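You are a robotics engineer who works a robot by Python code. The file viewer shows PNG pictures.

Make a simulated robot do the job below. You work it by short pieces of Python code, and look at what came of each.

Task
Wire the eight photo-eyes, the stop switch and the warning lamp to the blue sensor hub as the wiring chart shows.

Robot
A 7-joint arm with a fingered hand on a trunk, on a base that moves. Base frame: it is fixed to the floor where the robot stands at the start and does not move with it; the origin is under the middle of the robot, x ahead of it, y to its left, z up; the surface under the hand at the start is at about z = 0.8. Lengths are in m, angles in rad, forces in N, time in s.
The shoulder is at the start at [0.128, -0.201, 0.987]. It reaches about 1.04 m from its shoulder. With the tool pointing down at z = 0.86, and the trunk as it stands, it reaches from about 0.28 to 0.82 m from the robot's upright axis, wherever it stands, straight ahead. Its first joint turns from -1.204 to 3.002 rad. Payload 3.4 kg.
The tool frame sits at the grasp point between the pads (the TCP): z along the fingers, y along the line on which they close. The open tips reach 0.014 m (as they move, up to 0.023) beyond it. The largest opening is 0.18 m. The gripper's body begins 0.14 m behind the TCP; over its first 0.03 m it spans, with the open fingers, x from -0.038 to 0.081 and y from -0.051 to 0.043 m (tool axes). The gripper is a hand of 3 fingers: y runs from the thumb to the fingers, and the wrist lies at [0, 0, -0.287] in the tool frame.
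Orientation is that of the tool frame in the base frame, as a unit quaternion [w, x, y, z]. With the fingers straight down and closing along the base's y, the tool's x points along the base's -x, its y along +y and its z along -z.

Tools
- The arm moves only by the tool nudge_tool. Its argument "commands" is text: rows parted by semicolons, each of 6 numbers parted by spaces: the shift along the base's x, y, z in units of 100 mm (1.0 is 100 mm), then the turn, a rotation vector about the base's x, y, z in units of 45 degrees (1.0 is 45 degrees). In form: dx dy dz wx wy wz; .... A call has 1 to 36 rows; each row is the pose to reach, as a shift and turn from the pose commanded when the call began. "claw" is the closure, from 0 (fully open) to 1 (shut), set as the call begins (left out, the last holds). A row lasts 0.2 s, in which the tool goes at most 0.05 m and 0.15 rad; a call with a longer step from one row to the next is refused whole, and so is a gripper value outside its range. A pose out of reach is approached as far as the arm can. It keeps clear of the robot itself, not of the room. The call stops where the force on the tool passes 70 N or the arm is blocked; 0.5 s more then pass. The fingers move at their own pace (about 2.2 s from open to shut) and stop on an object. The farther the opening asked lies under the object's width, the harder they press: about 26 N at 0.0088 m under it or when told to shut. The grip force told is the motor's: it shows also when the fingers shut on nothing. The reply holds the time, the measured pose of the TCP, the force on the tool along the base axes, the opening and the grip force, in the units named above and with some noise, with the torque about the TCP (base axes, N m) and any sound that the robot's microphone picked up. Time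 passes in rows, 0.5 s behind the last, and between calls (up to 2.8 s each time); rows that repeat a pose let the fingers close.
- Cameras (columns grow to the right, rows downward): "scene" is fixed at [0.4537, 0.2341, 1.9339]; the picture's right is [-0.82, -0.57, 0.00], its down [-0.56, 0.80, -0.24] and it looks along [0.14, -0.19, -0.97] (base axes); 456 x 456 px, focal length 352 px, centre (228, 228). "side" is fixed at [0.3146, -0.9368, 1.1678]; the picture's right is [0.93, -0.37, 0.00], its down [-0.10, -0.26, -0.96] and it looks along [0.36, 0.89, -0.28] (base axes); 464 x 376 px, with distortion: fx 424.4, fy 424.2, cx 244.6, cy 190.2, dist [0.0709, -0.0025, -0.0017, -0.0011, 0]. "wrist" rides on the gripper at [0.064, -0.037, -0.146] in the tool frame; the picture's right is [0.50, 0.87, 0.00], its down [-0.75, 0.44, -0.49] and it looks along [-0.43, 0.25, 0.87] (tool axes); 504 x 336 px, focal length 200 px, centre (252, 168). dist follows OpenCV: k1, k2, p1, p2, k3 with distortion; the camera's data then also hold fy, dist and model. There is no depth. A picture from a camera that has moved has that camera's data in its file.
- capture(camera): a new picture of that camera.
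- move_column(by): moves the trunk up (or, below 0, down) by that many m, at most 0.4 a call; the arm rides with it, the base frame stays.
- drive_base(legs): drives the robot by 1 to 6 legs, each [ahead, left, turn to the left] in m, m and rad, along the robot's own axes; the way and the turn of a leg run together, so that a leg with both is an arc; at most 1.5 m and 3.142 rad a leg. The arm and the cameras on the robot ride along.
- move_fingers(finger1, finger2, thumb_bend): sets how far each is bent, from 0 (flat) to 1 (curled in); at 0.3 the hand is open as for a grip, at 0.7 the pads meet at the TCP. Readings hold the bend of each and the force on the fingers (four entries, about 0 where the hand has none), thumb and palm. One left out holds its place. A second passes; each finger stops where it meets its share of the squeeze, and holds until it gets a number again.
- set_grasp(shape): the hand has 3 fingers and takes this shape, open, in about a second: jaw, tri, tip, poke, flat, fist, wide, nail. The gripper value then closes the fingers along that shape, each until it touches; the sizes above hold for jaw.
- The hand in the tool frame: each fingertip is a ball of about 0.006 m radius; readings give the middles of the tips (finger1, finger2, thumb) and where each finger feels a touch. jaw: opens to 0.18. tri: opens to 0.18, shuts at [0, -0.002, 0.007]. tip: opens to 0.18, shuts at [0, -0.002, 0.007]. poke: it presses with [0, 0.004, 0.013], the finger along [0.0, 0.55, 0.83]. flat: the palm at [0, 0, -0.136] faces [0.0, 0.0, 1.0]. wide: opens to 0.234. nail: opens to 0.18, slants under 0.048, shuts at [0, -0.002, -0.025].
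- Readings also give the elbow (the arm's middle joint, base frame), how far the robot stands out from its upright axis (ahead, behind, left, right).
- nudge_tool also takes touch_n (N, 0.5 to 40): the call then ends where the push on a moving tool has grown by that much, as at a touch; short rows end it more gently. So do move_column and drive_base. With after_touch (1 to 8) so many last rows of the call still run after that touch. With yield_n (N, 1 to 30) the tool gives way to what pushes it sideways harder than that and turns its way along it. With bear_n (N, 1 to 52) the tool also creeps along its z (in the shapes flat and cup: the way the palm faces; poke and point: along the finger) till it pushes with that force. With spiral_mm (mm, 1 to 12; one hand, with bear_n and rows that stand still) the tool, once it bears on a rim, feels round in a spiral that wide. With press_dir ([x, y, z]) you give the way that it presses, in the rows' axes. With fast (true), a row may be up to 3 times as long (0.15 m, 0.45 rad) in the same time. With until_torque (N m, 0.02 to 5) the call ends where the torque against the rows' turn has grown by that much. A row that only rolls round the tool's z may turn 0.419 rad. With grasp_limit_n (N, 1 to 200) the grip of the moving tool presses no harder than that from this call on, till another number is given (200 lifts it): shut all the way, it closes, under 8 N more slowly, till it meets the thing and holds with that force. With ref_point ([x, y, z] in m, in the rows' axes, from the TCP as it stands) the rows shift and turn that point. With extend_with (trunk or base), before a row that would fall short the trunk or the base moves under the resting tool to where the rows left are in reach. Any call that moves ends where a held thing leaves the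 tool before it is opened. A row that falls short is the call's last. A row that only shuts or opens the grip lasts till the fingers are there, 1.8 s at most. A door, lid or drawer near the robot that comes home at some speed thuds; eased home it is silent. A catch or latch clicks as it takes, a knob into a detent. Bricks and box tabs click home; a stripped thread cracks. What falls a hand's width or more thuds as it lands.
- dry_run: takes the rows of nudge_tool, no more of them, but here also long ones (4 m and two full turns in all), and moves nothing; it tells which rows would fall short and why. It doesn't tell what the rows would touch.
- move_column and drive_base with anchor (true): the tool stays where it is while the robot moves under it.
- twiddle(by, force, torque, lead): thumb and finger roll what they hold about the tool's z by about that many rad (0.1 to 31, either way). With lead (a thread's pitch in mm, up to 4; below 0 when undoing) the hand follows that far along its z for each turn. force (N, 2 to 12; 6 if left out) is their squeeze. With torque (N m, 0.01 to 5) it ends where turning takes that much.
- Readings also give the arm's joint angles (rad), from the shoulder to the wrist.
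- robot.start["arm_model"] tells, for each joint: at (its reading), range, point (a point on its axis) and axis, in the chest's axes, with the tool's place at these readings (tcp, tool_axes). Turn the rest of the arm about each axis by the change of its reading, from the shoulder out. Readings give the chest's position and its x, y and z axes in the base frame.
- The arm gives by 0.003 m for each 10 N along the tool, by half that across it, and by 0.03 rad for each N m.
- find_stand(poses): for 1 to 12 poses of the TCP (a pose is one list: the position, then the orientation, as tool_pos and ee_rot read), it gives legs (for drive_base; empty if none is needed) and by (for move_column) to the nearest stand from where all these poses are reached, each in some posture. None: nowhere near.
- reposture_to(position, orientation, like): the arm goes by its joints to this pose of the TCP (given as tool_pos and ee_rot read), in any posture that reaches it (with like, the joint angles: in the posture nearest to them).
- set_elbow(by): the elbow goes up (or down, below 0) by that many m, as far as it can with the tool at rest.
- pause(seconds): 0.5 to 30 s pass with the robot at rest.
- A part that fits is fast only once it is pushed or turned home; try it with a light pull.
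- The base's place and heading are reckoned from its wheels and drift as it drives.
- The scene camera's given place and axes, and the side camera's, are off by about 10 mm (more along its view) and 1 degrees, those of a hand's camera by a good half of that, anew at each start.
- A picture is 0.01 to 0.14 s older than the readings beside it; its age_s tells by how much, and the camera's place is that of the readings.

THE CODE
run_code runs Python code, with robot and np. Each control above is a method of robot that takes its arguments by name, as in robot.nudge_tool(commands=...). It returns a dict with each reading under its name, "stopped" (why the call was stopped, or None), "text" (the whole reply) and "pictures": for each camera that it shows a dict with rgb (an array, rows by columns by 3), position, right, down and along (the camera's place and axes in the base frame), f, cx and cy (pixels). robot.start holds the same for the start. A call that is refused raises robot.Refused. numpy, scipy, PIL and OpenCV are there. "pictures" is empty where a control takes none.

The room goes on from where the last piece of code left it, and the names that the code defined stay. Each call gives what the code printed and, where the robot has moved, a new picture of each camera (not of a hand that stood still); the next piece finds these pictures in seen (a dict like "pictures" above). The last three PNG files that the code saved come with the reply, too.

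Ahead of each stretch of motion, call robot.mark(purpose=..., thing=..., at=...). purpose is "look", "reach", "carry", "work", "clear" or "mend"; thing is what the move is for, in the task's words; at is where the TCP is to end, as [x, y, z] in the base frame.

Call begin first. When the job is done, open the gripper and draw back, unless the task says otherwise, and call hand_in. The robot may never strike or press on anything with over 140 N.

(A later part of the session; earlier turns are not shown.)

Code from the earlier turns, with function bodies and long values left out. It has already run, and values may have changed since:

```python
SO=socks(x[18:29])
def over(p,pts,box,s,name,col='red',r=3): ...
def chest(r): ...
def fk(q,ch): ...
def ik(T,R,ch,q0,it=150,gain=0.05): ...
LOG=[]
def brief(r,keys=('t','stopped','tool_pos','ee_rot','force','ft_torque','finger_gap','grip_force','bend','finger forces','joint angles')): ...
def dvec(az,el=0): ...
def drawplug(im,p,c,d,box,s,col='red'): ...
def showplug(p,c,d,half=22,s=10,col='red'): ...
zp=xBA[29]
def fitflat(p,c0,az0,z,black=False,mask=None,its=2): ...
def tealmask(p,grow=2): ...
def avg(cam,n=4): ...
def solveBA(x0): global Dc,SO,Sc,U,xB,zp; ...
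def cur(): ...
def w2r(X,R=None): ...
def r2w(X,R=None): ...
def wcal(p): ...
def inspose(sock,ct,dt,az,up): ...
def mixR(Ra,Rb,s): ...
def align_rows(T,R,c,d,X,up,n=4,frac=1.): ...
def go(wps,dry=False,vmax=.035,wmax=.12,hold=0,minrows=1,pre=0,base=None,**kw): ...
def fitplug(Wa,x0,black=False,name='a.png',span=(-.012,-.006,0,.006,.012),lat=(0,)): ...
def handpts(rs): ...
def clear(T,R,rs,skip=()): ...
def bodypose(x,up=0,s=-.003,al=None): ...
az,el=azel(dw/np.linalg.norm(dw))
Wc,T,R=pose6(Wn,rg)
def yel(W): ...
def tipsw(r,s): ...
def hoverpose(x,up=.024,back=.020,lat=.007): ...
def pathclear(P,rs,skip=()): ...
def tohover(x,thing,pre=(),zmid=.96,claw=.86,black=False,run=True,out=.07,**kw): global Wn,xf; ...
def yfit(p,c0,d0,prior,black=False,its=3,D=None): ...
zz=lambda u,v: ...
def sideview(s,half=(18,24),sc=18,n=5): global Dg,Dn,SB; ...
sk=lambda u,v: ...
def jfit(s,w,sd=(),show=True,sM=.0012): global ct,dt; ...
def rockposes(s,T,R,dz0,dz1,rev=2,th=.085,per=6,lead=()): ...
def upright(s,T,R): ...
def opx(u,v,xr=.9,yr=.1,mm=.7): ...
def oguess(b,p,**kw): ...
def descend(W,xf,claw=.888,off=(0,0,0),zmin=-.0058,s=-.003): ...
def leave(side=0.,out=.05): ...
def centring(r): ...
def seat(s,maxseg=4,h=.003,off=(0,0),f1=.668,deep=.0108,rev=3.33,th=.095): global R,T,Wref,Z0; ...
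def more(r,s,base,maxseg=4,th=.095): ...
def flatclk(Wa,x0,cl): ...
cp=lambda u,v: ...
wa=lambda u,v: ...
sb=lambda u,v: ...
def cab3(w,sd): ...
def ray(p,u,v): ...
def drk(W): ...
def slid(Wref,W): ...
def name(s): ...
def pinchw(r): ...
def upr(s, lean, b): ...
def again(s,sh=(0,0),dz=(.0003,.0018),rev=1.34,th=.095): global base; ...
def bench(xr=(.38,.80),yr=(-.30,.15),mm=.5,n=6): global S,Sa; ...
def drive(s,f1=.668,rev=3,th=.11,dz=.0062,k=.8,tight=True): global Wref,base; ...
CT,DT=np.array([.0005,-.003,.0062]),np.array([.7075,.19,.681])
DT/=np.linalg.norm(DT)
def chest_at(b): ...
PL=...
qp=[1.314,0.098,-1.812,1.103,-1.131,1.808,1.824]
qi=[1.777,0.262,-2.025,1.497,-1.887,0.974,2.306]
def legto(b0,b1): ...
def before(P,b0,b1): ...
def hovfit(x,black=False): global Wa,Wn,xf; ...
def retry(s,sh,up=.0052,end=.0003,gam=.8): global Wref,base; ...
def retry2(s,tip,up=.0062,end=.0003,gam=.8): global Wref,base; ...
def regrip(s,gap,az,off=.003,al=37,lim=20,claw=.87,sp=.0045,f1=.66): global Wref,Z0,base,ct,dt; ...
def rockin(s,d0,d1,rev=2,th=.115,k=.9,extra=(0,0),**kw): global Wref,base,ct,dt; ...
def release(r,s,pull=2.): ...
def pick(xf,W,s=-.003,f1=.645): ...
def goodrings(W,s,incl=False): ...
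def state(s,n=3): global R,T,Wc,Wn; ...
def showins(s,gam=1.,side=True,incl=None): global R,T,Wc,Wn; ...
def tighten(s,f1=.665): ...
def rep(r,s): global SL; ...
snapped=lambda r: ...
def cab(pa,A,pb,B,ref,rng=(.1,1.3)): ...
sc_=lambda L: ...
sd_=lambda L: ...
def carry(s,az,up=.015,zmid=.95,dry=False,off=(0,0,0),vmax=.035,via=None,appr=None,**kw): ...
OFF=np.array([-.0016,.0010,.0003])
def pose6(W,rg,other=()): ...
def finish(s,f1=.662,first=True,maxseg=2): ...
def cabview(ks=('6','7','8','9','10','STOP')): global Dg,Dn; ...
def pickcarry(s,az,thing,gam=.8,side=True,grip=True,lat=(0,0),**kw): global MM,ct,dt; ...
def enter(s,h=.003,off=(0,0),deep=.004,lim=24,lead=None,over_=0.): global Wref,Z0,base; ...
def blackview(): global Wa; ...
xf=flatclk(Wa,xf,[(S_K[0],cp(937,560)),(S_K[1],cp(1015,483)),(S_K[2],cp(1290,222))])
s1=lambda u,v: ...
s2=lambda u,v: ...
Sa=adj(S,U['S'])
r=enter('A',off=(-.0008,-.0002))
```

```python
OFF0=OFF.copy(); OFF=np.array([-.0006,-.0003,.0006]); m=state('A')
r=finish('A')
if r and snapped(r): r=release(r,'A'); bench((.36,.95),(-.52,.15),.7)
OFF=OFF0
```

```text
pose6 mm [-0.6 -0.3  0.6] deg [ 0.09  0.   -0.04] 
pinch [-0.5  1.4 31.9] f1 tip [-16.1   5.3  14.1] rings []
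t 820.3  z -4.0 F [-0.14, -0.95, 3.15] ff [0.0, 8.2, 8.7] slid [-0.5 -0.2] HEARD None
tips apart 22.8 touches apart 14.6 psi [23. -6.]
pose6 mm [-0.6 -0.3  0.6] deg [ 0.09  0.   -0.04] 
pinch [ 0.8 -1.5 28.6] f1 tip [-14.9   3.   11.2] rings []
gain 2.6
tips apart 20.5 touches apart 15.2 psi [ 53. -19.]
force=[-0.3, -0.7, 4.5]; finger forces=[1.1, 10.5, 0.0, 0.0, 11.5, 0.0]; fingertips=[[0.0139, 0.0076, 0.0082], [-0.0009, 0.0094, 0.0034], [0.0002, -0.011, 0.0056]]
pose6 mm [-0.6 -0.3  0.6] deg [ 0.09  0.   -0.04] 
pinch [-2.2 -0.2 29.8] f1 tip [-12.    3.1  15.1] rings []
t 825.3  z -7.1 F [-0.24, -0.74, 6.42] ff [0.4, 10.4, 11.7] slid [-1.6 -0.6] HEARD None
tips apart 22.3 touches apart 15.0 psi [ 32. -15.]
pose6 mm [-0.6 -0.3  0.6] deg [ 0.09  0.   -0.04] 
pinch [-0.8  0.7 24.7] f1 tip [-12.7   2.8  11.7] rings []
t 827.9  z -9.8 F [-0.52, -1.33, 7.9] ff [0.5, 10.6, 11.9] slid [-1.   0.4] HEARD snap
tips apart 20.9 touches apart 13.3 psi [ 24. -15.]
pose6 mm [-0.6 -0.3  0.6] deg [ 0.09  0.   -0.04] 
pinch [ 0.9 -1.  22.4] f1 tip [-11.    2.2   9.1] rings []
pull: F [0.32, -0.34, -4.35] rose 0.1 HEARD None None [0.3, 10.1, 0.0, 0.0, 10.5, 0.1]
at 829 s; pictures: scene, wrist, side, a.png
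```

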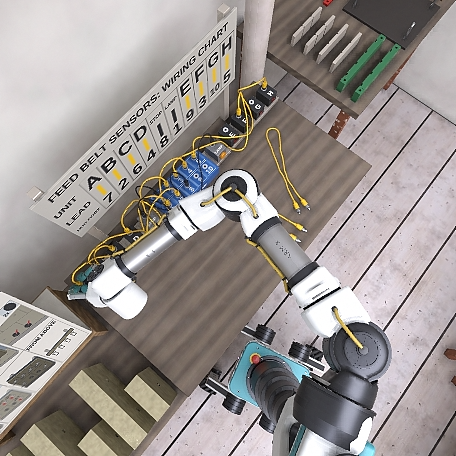

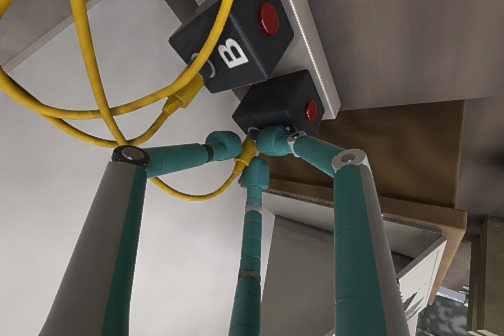

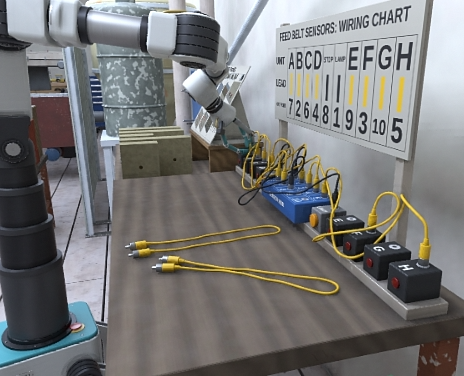

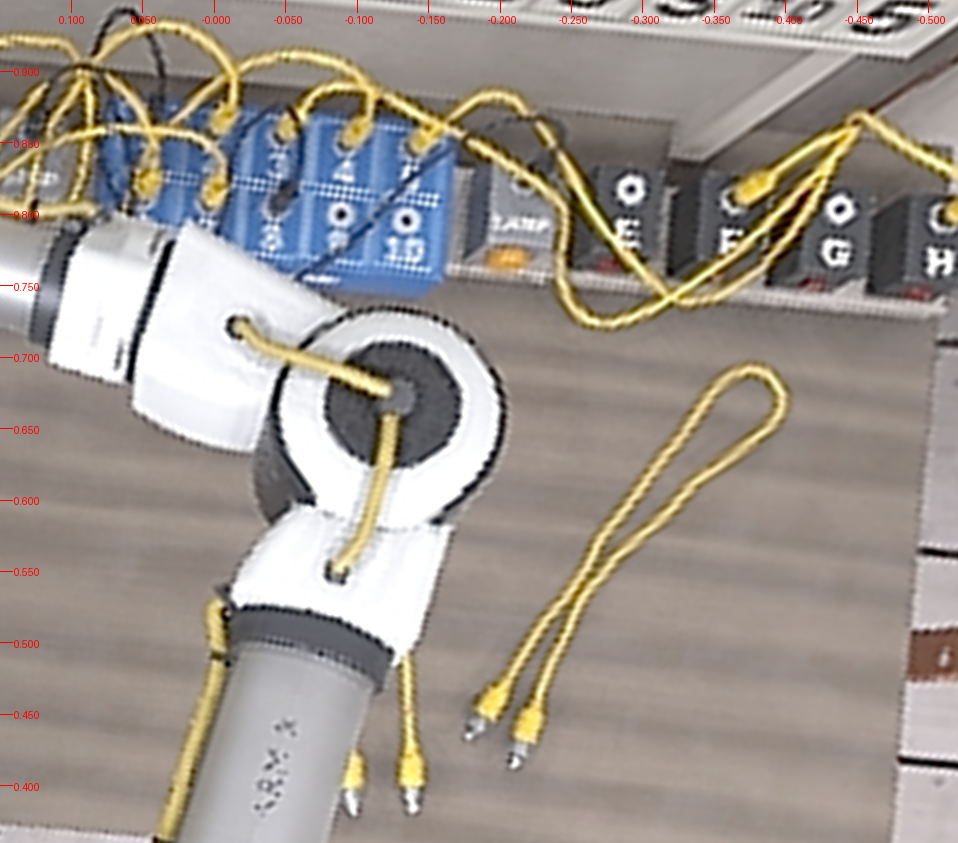

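```python
PL.update({4:tuple(fitflat(Sa,(.443,-.220),-.25,zp,its=3)[0]),5:tuple(fitflat(Sa,(.460,-.194),-.65,zp,its=3)[0]),6:tuple(fitflat(Sa,(.412,-.137),-.03,zp,its=3)[0]),7:(.411,-.095,-.04)}); print([np.round(PL[k],3) for k in(4,5,6,7)])
r=LOG[-1]; ch0=chest(r); b0=np.array(r['robot x, y, heading'])
for b in[(.15,.1,0),(.15,.04,0),(.17,-.02,0),(.15,.08,.15),(.13,.12,-.1)]:
    ch=chest_at(np.array(b)); o=[]
    for k in(4,5,6,7):
        q,e,m=ik(*bodypose(np.array(PL[k])),ch,qp,it=80); o.append('%d:%.2f'%(k,m.min() if e<2e-3 else -e))
    for s,az in[('G',-.1),('G',-.3),('E',-.1),('E',-.3),('10',-.2),('9',-.3)]:
        q,e,m=ik(*inspose(SO[s],CT,DT,az,-.005),ch,qi,it=80); o.append('%s(%.1f):%.2f'%(s,az,m.min() if e<2e-3 else -e))
    print(b,' '.join(o))
for s in('G','E','10','9'):
    print(s,[(az,clear(*inspose(SO[s],CT,DT,az,-.008),[.016,.012,.012],skip=['hub',s])[0]) for az in(-.3,-.1,.1)])
```

```text
[array([ 0.442, -0.219, -0.272]), array([ 0.459, -0.195, -0.551]), array([ 0.411, -0.138,  0.005]), array([ 0.411, -0.095, -0.04 ])]
(0.15, 0.1, 0) 4:0.35 5:0.43 6:0.38 7:0.42 G(-0.1):0.86 G(-0.3):0.69 E(-0.1):0.59 E(-0.3):0.38 10(-0.2):0.25 9(-0.3):0.18
(0.15, 0.04, 0) 4:0.40 5:0.49 6:0.42 7:0.46 G(-0.1):0.83 G(-0.3):0.51 E(-0.1):0.46 E(-0.3):0.31 10(-0.2):0.20 9(-0.3):0.16
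(0.17, -0.02, 0) 4:0.47 5:0.57 6:0.48 7:0.51 G(-0.1):0.59 G(-0.3):0.37 E(-0.1):0.34 E(-0.3):0.23 10(-0.2):0.15 9(-0.3):0.13
(0.15, 0.08, 0.15) 4:0.39 5:0.50 6:0.42 7:0.46 G(-0.1):0.83 G(-0.3):0.59 E(-0.1):0.49 E(-0.3):0.33 10(-0.2):0.22 9(-0.3):0.15
(0.13, 0.12, -0.1) 4:0.30 5:0.37 6:0.34 7:0.37 G(-0.1):0.87 G(-0.3):0.84 E(-0.1):0.72 E(-0.3):0.46 10(-0.2):0.31 9(-0.3):0.23
G [(-0.3, ('F', (31, 4))), (-0.1, ('plugH', (27, 53))), (0.1, ('plugH', (20, 53)))]
E [(-0.3, ('LAMP', (31, 4))), (-0.1, ('plugF', (27, 53))), (0.1, ('plugF', (20, 53)))]
10 [(-0.3, ('plug5', (28, 22))), (-0.1, ('plug5', (30, 44))), (0.1, ('plug5', (28, 44)))]
9 [(-0.3, ('plug8', (10, 26))), (-0.1, ('plug8', (12, 25))), (0.1, ('plug8', (14, 25)))]
at 829 s; pictures: none, as the robot has not moved
```

```python
for b in[(.15,.16,0),(.16,.2,0),(.16,.2,.15),(.17,.16,0)]:
    ch=chest_at(np.array(b)); o=[]
    for k in(4,5,6,7):
        q,e,m=ik(*bodypose(np.array(PL[k])),ch,qp,it=120); o.append('%d:%.2f(%d)'%(k,m.min() if e<2e-3 else -e,m.argmin()))
    for s,az in[('G',-.1),('G',-.3),('E',-.1),('E',-.3),('10',-.2),('9',-.3)]:
        q,e,m=ik(*inspose(SO[s],CT,DT,az,-.005),ch,qi,it=120); o.append('%s(%.1f):%.2f'%(s,az,m.min() if e<2e-3 else -e))
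        if s=='G' and az==-.1: qG=q; el=fk(q,ch)[2][3]
    print(b,' '.join(o),qG.round(2),el.round(2))
```

```text
(0.15, 0.16, 0) 4:0.30(5) 5:0.36(5) 6:0.34(5) 7:0.38(5) G(-0.1):0.97 G(-0.3):0.98 E(-0.1):0.81 E(-0.3):0.49 10(-0.2):0.31 9(-0.3):0.21 [ 1.16  1.48 -1.59  1.41 -1.15  0.31  0.84] [ 0.24 -0.42  1.23]
(0.16, 0.2, 0) 4:0.27(5) 5:0.33(5) 6:0.31(5) 7:0.35(5) G(-0.1):0.97 G(-0.3):0.97 E(-0.1):0.88 E(-0.3):0.57 10(-0.2):0.35 9(-0.3):0.24 [ 1.12  1.5  -1.6   1.35 -0.86  0.31  0.53] [ 0.24 -0.38  1.23]
(0.16, 0.2, 0.15) 4:0.30(5) 5:0.37(5) 6:0.33(5) 7:0.37(5) G(-0.1):0.77 G(-0.3):0.86 E(-0.1):0.81 E(-0.3):0.53 10(-0.2):0.31 9(-0.3):0.23 [ 1.17  1.71 -1.8   1.48 -0.46  0.2   0.2 ] [ 0.25 -0.38  1.26]
(0.17, 0.16, 0) 4:0.31(5) 5:0.38(5) 6:0.35(5) 7:0.39(5) G(-0.1):0.96 G(-0.3):0.95 E(-0.1):0.76 E(-0.3):0.46 10(-0.2):0.29 9(-0.3):0.19 [ 1.15  1.53 -1.6   1.47 -1.15  0.29  0.83] [ 0.24 -0.42  1.23]
at 829 s; pictures: none, as the robot has not moved
```

```python
for b in[(.15,.12,0),(.15,.09,0),(.15,.12,-.1),(.15,.06,-.1)]:
    ch=chest_at(np.array(b)); o=[]
    for k in(4,5):
        q,e,m=ik(*bodypose(np.array(PL[k])),ch,qp,it=120); o.append('%d:%.2f'%(k,m.min() if e<2e-3 else -e))
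    for s,az in[('G',-.1),('G',-.3),('G',-.45),('E',-.2),('10',-.15),('9',-.2)]:
        q,e,m=ik(*inspose(SO[s],CT,DT,az,-.005),ch,qi,it=120); o.append('%s(%.2f):%.2f q6 %.2f'%(s,az,m.min() if e<2e-3 else -e,q[5]))
    print(b,' | '.join(o))
```

```text
(0.15, 0.12, 0) 4:0.33 | 5:0.41 | G(-0.10):0.97 q6 0.34 | G(-0.30):0.77 q6 0.50 | G(-0.45):0.54 q6 0.68 | E(-0.20):0.51 q6 0.71 | 10(-0.15):0.29 q6 1.05 | 9(-0.20):0.22 q6 1.21
(0.15, 0.09, 0) 4:0.36 | 5:0.44 | G(-0.10):0.94 q6 0.37 | G(-0.30):0.66 q6 0.57 | G(-0.45):0.47 q6 0.75 | E(-0.20):0.45 q6 0.79 | 10(-0.15):0.26 q6 1.13 | 9(-0.20):0.20 q6 1.27
(0.15, 0.12, -0.1) 4:0.32 | 5:0.39 | G(-0.10):0.98 q6 0.39 | G(-0.30):0.80 q6 0.53 | G(-0.45):0.56 q6 0.70 | E(-0.20):0.54 q6 0.72 | 10(-0.15):0.31 q6 1.05 | 9(-0.20):0.24 q6 1.18
(0.15, 0.06, -0.1) 4:0.36 | 5:0.45 | G(-0.10):0.93 q6 0.45 | G(-0.30):0.59 q6 0.66 | G(-0.45):0.43 q6 0.85 | E(-0.20):0.42 q6 0.87 | 10(-0.15):0.25 q6 1.17 | 9(-0.20):0.21 q6 1.28
at 829 s; pictures: none, as the robot has not moved
```

```python
bN=np.array([.14,.10,-.1]); Th,Rh=hoverpose(PL[5]); Tp,Rp=before((Th+[.012,0,.07],Rh),b0,bN); print(Tp,legto(b0,bN))
T,R=r2w(*cur()); b=-R[:,2]*[1,1,0]; b/=np.linalg.norm(b)
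wps=leave()+[(np.r_[(T+b*.08)[:2],.965],R),(np.r_[(T+b*.08+(Tp-T-b*.08)*.6)[:2],.95],mixR(R,Rp,.7)),(Tp,Rp)]
d=go(wps,dry=True,vmax=.04,wmax=.135); pc=pathclear([(T,R)]+wps,[.02]*3,skip=['A']); print(pc)
if 'every row' in d['text'] and pc[1][0]>5:
    robot.mark(purpose='clear',thing='plug in photo-eye A',at=list(map(float,w2r(Tp))))
    r=go(wps,claw=.86,vmax=.04,wmax=.135); brief(r,('t','stopped','force'))
    if not r['stopped']:
        robot.mark(purpose='reach',thing='yellow lead for photo-eye G',at=list(map(float,Th+[.012,0,.07])))
        r=robot.drive_base(legs=[legto(np.array(r['robot x, y, heading']),bN)]); LOG.append(r); brief(r,('t','stopped','force','robot x, y, heading','tool_pos'))
```

```text
[0.5633 0.1282 0.9128] [-0.015957268384565355, -0.24601880368304951, -0.249]
20 every row is in reach
('plugB', (13, 52))
rows 20 miss mm [-0.6  0.4  1.7] deg [-0.  -0.2  0.1]
t=833.6; stopped=None; force=[0.4, -0.2, -0.4]
t=835.6; stopped=None; force=[-0.1, 0.8, -0.5]; robot x, y, heading=[0.1367, 0.1033, -0.11]; tool_pos=[0.48, -0.2147, 0.9167]
at 836 s; pictures: scene, wrist, side
```

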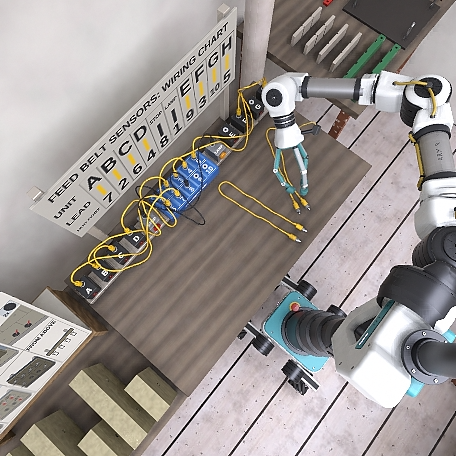

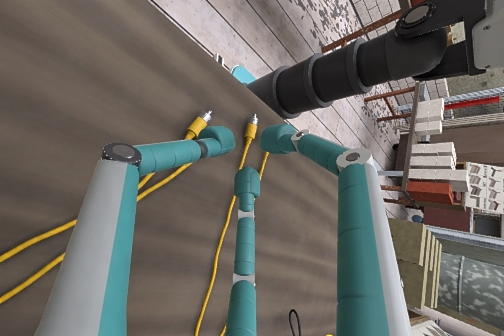

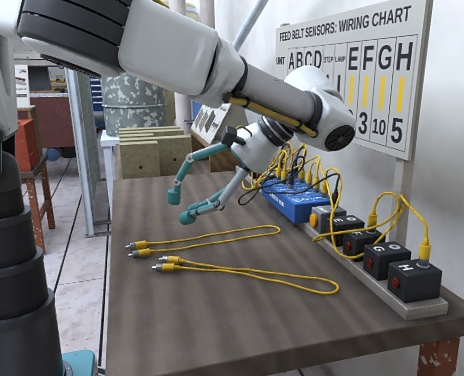

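```python
U['st']=np.r_[U['st'],[U['st'][2]]]; STAND=3
Wn,_=avg('wrist',5); Wa=wcal(Wn); mk=tealmask(Wa); ds=[]
for k in(4,6):
    xs=np.array(PL[k]); xw,ew=fitflat(Wa,xs[:2],xs[2],zp,mask=mk,its=4); print(k,np.round((xw-xs)*[1e3,1e3,57.3],1),'%.1f'%ew); ds.append((xw-xs)[:2])
showplug(Wa,np.r_[xw[:2],zp],dvec(xw[2]),60,6).save('b.png')
dd=np.mean(ds,0)-[.001,-.001]; print(dd)
if np.abs(dd).max()<.008:
    U['st'][3][:2]-=dd
    robot.mark(purpose='reach',thing='yellow lead, plug for photo-eye G',at=list(map(float,w2r(bodypose(PL[5])[0]))))
    r=go([hoverpose(PL[5])],vmax=.03); brief(r,('t','stopped','force')); hovfit(PL[5])
    x4=fitplug(Wa,np.array(PL[4]),span=(0,),name=None)
    im=over(Wa,[],(150,70,310,210),6,None,'lime'); drawplug(im,Wa,np.r_[xf[:2],zp],dvec(xf[2]),(150,70,310,210),6); drawplug(im,Wa,np.r_[x4[:2],zp],dvec(x4[2]),(150,70,310,210),6,'blue'); im.save('a.png')
```

```text
4 [ 0.4  0.4 -5.8] 0.9
6 [-0.   1.6 -1.6] 1.0
[-0.0008  0.002 ]
rows 4 miss mm [-3.5 -5.7 -1.5] deg [0.1 0.1 0.1]
t=837.0; stopped=None; force=[0.6, -0.4, -0.1]
plug [ 0.4581 -0.1958 -0.6067] moved mm [-0.9 -1.2] deg -3.2 e [np.float64(1.02), np.float64(1.02), np.float64(1.02)]
plug [ 0.4425 -0.2211 -0.3785] moved mm [ 0.5 -2.3] deg -6.1 e [np.float64(0.8)]
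at 837 s; pictures: scene, wrist, side, b.png, a.png
```

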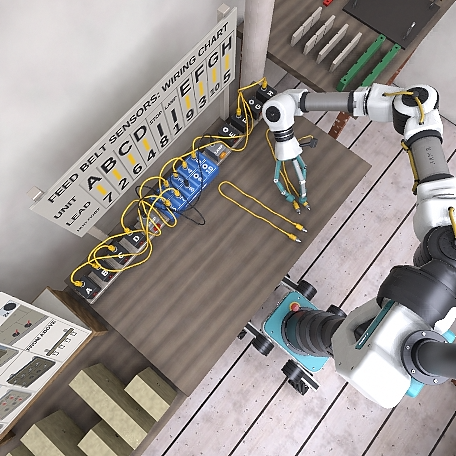

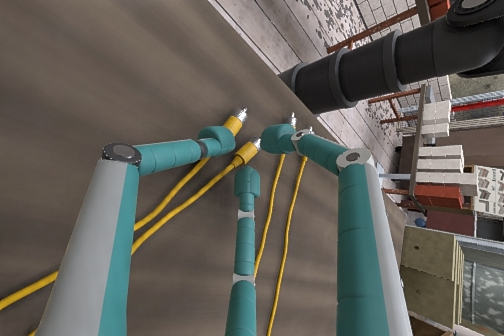

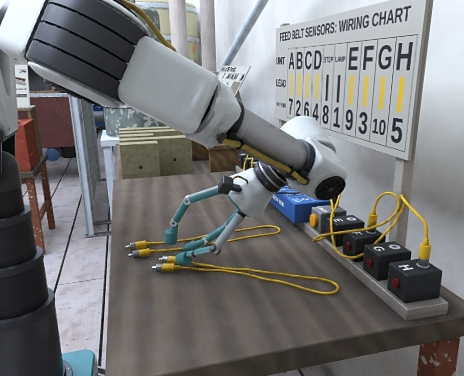

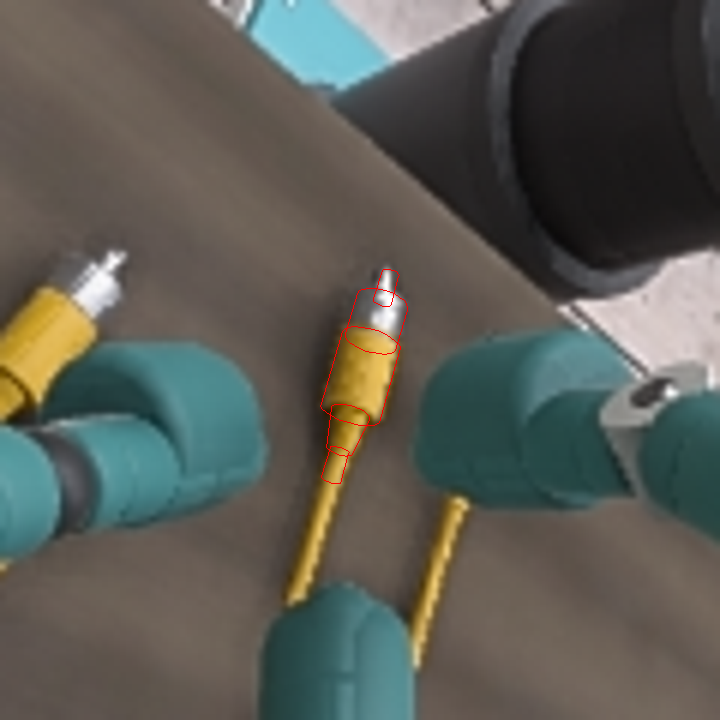

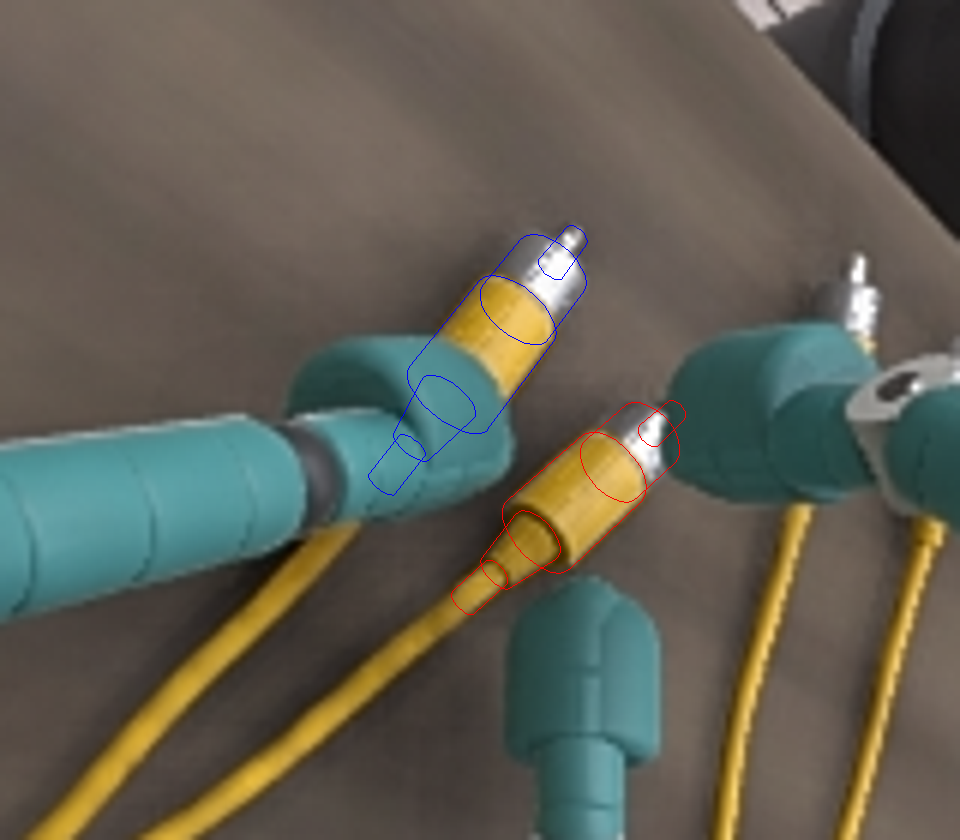

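```python
def plugclear(P,x,rs=(.0146,)*3):
    H=handpts(list(rs)); H=np.concatenate([np.linspace(H[i],H[i+1],4) for i in list(range(0,13))+list(range(22,35))+list(range(44,57))]); X=P[0]+H[:,:3]@P[1].T
    ss=np.arange(-.07,.03,.001); rr=np.where(ss<-.021,.0025,np.where(ss<-.0106,.004,np.where(ss<.0215,.007,.0025))); C=np.r_[x[:2],zp]+np.outer(ss,dvec(x[2])); C[:,2]=np.where(ss<-.035,.804,zp-.0005)
    d=np.linalg.norm(X[:,None]-C[None],axis=2)-rr[None]-H[:,3:4]; i,j=np.unravel_index(d.argmin(),d.shape); return '%.1f mm (hand pt %d, s %.0f)'%(d.min()*1e3,i//4,ss[j]*1e3)
for da in(0,.1,.2,-.1):
    print(da,'pick5',plugclear(bodypose(xf+[0,0,da]),x4),'| pick4',plugclear(bodypose(x4-[0,0,da]),xf))
print('al 48',plugclear(bodypose(xf,al=np.radians(48)),x4),plugclear(bodypose(x4,al=np.radians(48)),xf))
```

```text
0 pick5 -2.1 mm (hand pt 27, s -10) | pick4 -2.8 mm (hand pt 15, s -10)
0.1 pick5 -0.7 mm (hand pt 27, s -10) | pick4 -1.5 mm (hand pt 14, s -10)
0.2 pick5 0.7 mm (hand pt 27, s -10) | pick4 0.0 mm (hand pt 14, s -10)
-0.1 pick5 -3.4 mm (hand pt 27, s -10) | pick4 -3.9 mm (hand pt 15, s -10)
al 48 -1.6 mm (hand pt 27, s -10) -2.0 mm (hand pt 15, s -10)
at 837 s; pictures: none, as the robot has not moved
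```

```python
xt=xf.copy(); n=np.array([-np.sin(xf[2]),np.cos(xf[2])]); xf=np.r_[xt[:2]+n*.0008,xt[2]+.09]; print(plugclear(bodypose(xf),x4),plugclear(bodypose(xf),xt))
r=pickcarry('G',-.35,'yellow lead to photo-eye G',gam=.8,zmid=.945,appr=[np.array([-.06,.012,.024]),np.array([-.022,.004,.004])])
if r: over(Wc,[SO['G']],(170,50,370,230),5,None,'lime').save('b.png')
```

```text
-0.2 mm (hand pt 27, s -10) -1.9 mm (hand pt 26, s -4)
end - plan mm [ 1.  -0.8  0.1] rows 11  [-0.1, 0.6, 0.4] [0.0, 0.0, 0.0, 0.1, 0.0, 0.0]
down more [0.0, 0.0, 0.0, 0.0, 1.3, 0.1] [-0.1, -0.7, 1.9]
tips apart 20.9 touches apart 15.1 psi [-13. -11.]
[0.0, 8.3, 0.0, 0.0, 8.2, 0.0] [[-0.0044, 0.0071, 0.0046], [-0.0002, -0.0133, 0.0061]] [-0.5, -0.1, -0.7]
clear ('bench', (23, 44))
19 every row is in reach
rows 19 miss mm [-0.  -1.3 -0.3] deg [-0.3  0.2  0. ]
t=846.1; stopped=None; force=[-0.3, 0.3, -0.9]; finger forces=[0.0, 8.3, 0.0, 0.0, 8.2, 0.1]; fingertips=[[0.0169, 0.0103, 0.0065], [-0.0044, 0.0071, 0.0046], [-0.0002, -0.0133, 0.0061]]
tips apart 20.9 touches apart 15.4 psi [-18.  -8.]
pose6 mm [-1.5  4.2  0.7] deg [ 0.12 -0.   -0.04] rms 0.26
rings ['G']
at 846 s; pictures: scene, wrist, side, a.png, b.png
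```

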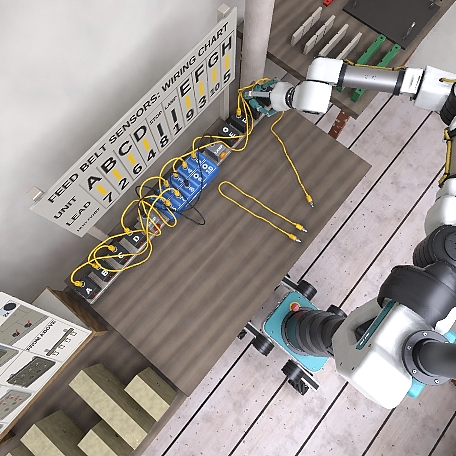

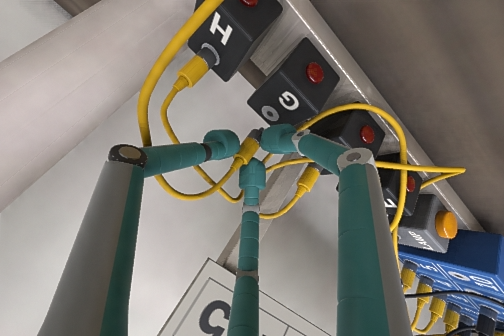

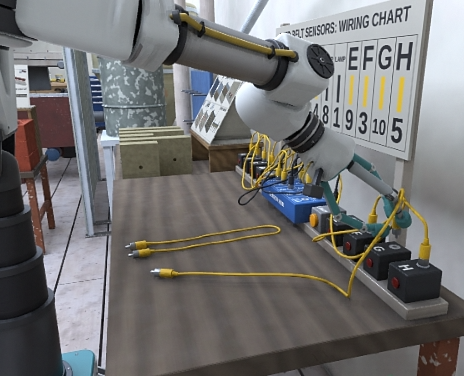

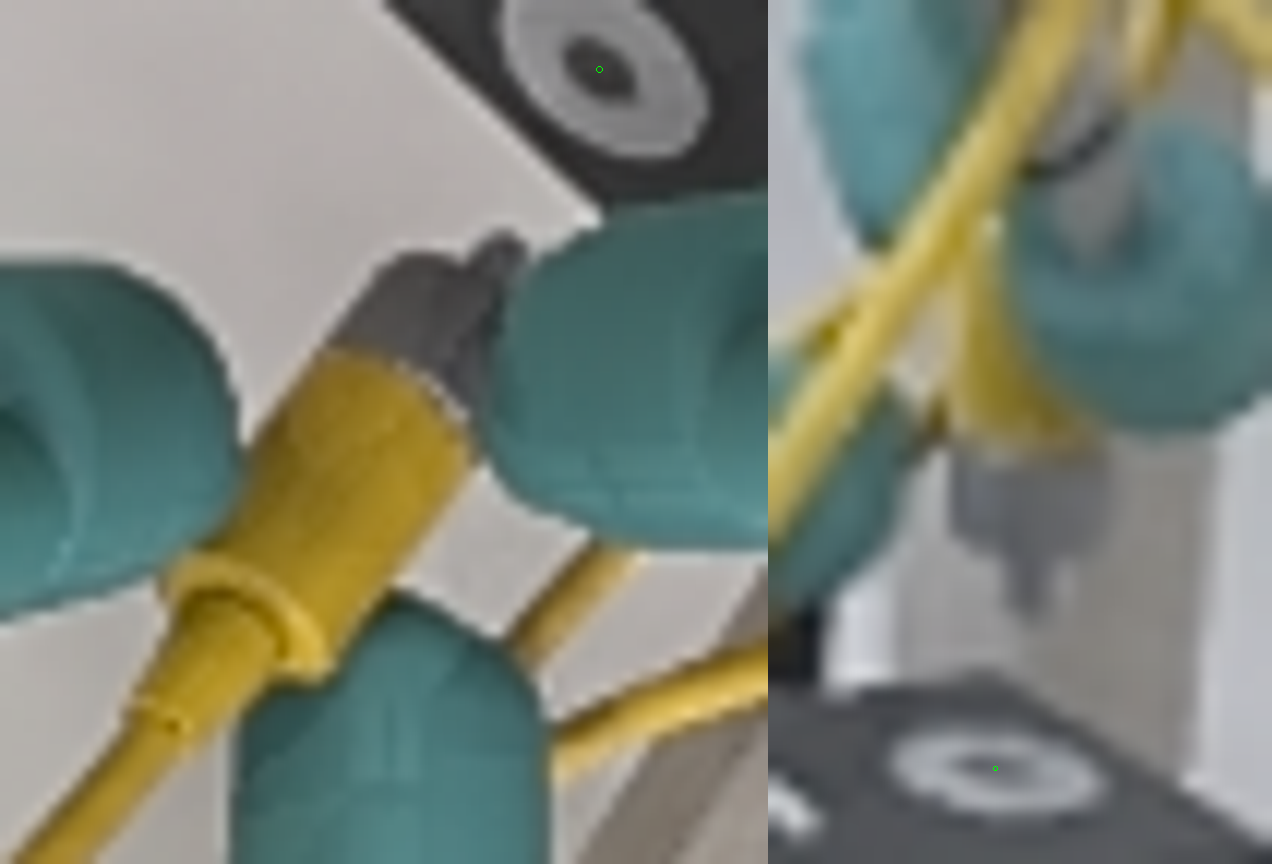

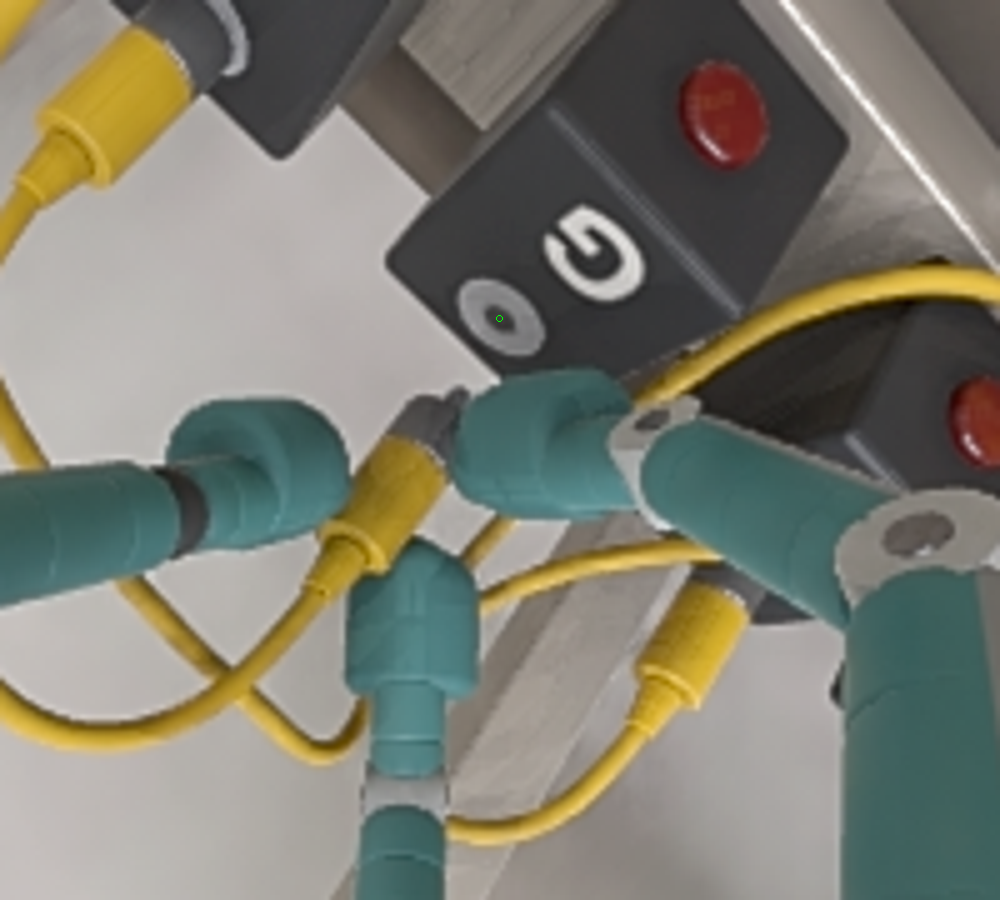

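```python
import inspect
showins('G',.7)
print(T,R,OFF)
print(LOG[-1]['text'][:1500])
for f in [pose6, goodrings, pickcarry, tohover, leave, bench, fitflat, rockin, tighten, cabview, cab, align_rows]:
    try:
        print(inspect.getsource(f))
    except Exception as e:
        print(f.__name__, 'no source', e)
```

```text
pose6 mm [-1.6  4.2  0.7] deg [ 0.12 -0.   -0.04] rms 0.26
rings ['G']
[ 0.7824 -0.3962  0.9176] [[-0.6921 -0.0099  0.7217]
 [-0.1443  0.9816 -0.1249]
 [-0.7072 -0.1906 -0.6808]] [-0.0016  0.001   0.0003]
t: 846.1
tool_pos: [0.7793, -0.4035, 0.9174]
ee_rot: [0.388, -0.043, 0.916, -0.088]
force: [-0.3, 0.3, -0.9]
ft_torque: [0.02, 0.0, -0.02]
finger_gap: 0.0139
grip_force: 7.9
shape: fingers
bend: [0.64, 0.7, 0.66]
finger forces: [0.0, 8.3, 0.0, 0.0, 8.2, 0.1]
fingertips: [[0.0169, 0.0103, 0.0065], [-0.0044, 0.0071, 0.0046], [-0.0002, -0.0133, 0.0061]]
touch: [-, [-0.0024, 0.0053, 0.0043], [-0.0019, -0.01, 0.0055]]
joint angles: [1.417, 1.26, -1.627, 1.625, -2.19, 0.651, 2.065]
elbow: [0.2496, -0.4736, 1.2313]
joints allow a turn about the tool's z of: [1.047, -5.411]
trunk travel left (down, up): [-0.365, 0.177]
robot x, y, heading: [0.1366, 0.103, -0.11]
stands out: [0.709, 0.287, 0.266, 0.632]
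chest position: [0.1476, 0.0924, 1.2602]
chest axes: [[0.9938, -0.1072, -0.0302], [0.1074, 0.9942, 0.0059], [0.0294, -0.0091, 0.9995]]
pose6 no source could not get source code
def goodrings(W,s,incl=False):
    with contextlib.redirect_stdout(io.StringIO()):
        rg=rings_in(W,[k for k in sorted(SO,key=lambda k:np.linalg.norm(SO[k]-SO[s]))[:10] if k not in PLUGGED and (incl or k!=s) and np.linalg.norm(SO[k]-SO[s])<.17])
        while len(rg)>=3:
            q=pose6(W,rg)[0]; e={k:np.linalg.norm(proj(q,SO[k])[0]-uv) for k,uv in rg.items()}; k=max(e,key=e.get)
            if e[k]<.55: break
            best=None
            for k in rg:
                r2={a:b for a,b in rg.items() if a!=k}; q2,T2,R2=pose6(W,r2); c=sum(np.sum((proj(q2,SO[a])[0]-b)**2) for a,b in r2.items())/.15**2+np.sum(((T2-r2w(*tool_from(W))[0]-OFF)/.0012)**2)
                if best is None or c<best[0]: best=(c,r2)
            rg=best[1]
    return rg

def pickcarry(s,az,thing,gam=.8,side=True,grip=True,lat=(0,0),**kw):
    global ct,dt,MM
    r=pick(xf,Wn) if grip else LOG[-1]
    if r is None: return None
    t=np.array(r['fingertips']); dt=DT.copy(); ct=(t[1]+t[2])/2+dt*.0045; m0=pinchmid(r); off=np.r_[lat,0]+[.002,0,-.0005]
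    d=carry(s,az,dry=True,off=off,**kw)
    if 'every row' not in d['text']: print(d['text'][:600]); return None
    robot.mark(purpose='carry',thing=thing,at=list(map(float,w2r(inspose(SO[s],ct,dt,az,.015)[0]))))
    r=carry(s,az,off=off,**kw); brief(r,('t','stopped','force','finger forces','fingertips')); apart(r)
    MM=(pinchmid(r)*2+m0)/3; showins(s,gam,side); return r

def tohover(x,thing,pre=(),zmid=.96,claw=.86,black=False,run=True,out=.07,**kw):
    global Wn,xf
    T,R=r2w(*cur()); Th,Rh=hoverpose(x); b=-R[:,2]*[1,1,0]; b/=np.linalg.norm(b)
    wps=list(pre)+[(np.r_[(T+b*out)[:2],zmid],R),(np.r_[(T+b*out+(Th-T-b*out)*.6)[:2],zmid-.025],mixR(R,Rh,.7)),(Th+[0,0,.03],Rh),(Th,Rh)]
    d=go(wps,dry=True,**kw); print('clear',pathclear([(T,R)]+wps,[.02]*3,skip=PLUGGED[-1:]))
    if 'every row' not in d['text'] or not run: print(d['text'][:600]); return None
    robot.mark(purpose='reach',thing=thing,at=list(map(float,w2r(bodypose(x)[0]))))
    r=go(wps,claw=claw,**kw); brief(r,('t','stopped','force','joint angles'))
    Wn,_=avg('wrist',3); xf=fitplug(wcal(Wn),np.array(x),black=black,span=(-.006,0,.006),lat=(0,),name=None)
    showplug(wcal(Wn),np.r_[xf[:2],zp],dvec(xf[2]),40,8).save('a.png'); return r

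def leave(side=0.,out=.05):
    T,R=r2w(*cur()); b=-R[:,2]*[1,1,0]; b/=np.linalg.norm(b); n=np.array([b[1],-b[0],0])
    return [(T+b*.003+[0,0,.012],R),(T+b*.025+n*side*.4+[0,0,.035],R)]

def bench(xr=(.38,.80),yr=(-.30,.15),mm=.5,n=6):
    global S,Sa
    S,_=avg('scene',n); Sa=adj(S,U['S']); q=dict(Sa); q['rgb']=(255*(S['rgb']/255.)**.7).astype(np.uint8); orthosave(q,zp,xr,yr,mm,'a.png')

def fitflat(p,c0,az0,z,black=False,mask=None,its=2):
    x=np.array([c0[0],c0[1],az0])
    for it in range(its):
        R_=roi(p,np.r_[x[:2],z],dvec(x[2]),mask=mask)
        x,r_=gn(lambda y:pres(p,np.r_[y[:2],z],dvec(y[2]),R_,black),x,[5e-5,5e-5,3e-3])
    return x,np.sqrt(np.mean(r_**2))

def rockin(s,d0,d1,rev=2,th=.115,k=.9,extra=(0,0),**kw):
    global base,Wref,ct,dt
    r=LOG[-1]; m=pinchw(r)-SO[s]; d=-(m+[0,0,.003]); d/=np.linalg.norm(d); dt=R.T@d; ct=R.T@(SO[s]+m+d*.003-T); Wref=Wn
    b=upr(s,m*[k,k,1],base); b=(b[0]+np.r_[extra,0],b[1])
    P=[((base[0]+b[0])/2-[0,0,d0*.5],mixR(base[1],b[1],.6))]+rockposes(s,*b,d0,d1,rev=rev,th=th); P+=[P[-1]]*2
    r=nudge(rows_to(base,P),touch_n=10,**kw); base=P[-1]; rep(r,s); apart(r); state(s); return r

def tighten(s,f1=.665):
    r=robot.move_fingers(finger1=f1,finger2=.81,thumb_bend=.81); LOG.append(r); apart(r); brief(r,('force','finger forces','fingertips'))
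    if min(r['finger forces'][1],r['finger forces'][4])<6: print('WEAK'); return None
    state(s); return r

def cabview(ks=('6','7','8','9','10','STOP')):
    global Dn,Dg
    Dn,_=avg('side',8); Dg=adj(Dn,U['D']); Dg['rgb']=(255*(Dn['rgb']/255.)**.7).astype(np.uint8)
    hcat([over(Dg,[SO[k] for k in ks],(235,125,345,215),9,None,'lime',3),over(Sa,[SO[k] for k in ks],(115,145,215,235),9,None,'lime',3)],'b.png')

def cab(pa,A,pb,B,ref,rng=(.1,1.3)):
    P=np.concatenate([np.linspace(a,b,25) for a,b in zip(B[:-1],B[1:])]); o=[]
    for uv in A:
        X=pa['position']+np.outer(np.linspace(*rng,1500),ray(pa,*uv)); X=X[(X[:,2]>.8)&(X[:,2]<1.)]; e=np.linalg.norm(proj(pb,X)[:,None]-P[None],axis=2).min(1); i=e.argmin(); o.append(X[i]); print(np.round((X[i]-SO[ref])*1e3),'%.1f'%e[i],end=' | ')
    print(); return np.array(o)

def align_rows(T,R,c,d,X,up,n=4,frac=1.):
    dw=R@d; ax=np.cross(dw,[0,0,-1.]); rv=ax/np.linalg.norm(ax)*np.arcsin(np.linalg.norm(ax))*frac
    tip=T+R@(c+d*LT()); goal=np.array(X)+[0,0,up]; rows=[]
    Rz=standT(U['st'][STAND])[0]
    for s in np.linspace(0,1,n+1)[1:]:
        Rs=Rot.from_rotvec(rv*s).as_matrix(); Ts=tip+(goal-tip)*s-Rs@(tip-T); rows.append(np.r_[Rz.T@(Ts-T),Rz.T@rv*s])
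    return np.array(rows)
at 846 s; pictures: a.png
```

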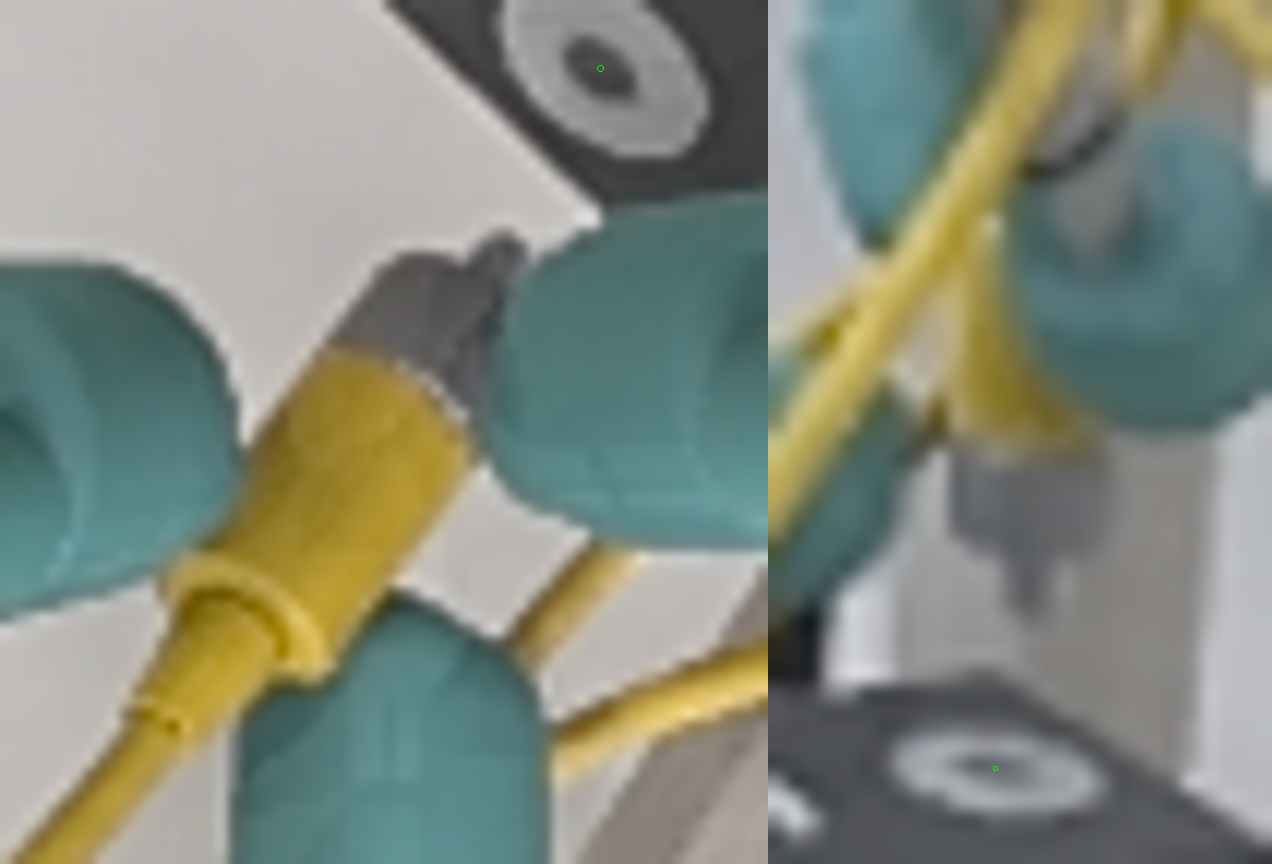

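```python
U['st'][3][1]+=.0032
showins('G',.7)
jfit('G',[(160,722),(245,622),(500,256),(398,400)],[(.010,(1030,455)),(.0215,(1030,545)),(.0272,(1030,598))]); centring(LOG[-1])
```

```text
pose6 mm [-1.4  1.1  0.5] deg [ 0.09 -0.   -0.04] rms 0.03
rings ['G']
res [ 1.6 -0.3 -1.2 -0.7  0.9 -0.9 -0.3  0.2  1.  -3.8  0.2 -0.6 -0.1 -0.1  0.5 -0.  -0.2] sd tilt 1.2
ct [ 0.0016 -0.0024  0.0102] dt [0.6655 0.1952 0.7205] alpha 44 pinch at s -6.2 tip [ 4.7  2.9 12.6] top leans [-3.3 -0.3]
axis beyond the tips line mm 0.4 finger1 gap mm 5.0
at 846 s; pictures: a.png
```

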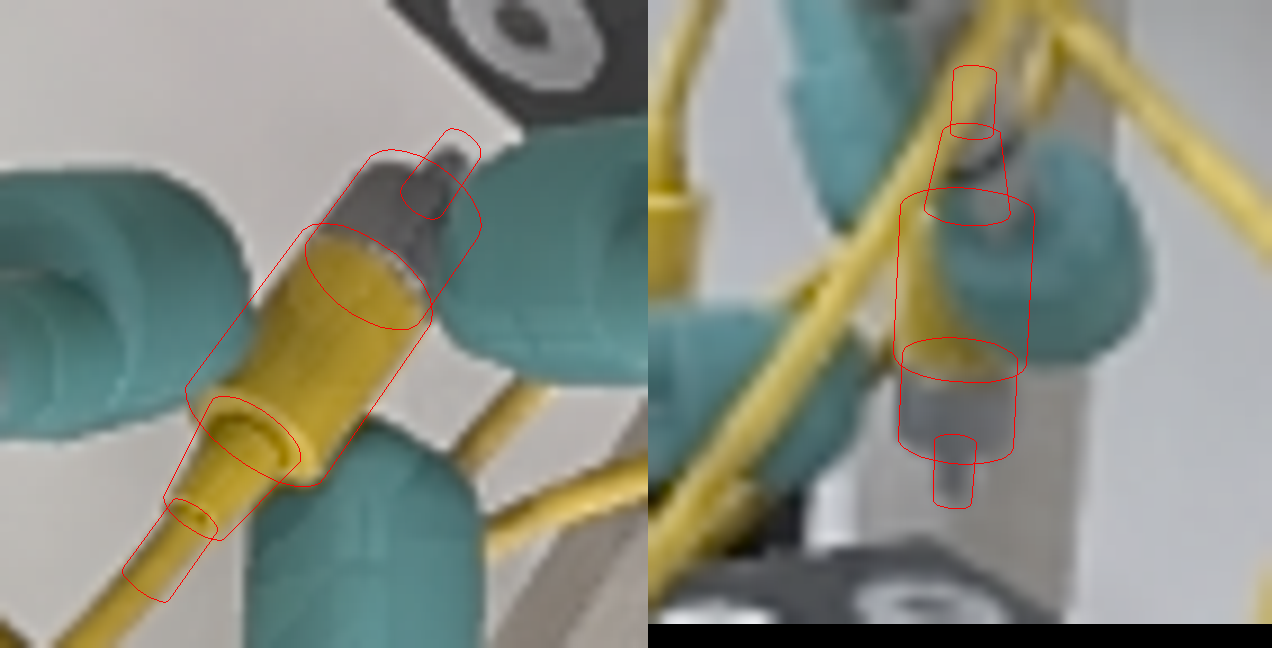

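```python
r=enter('G',off=(-.0008,0))
if r is not None:
    showins('G',.7); tipsw(r,'G')
```

```text
t 848.5  z -2.6 F [-0.26, -0.48, 2.24] ff [0.0, 8.2, 8.6] slid [-0.4 -0.2] HEARD None
tips apart 21.9 touches apart 14.2 psi [ 14. -19.]
pose6 mm [-1.6  1.   0.3] deg [ 0.09  0.   -0.04] 
rings []
 tips [array([-16.4,  10.6,  16.8]), array([-2. , 11.3, 33.8]), array([ -3.3, -10.6,  33.1])]
 touch [None, array([-2.4,  7.9, 33.8]), array([-3.2, -6.3, 33.3])]
at 849 s; pictures: scene, wrist, side, a.png
```

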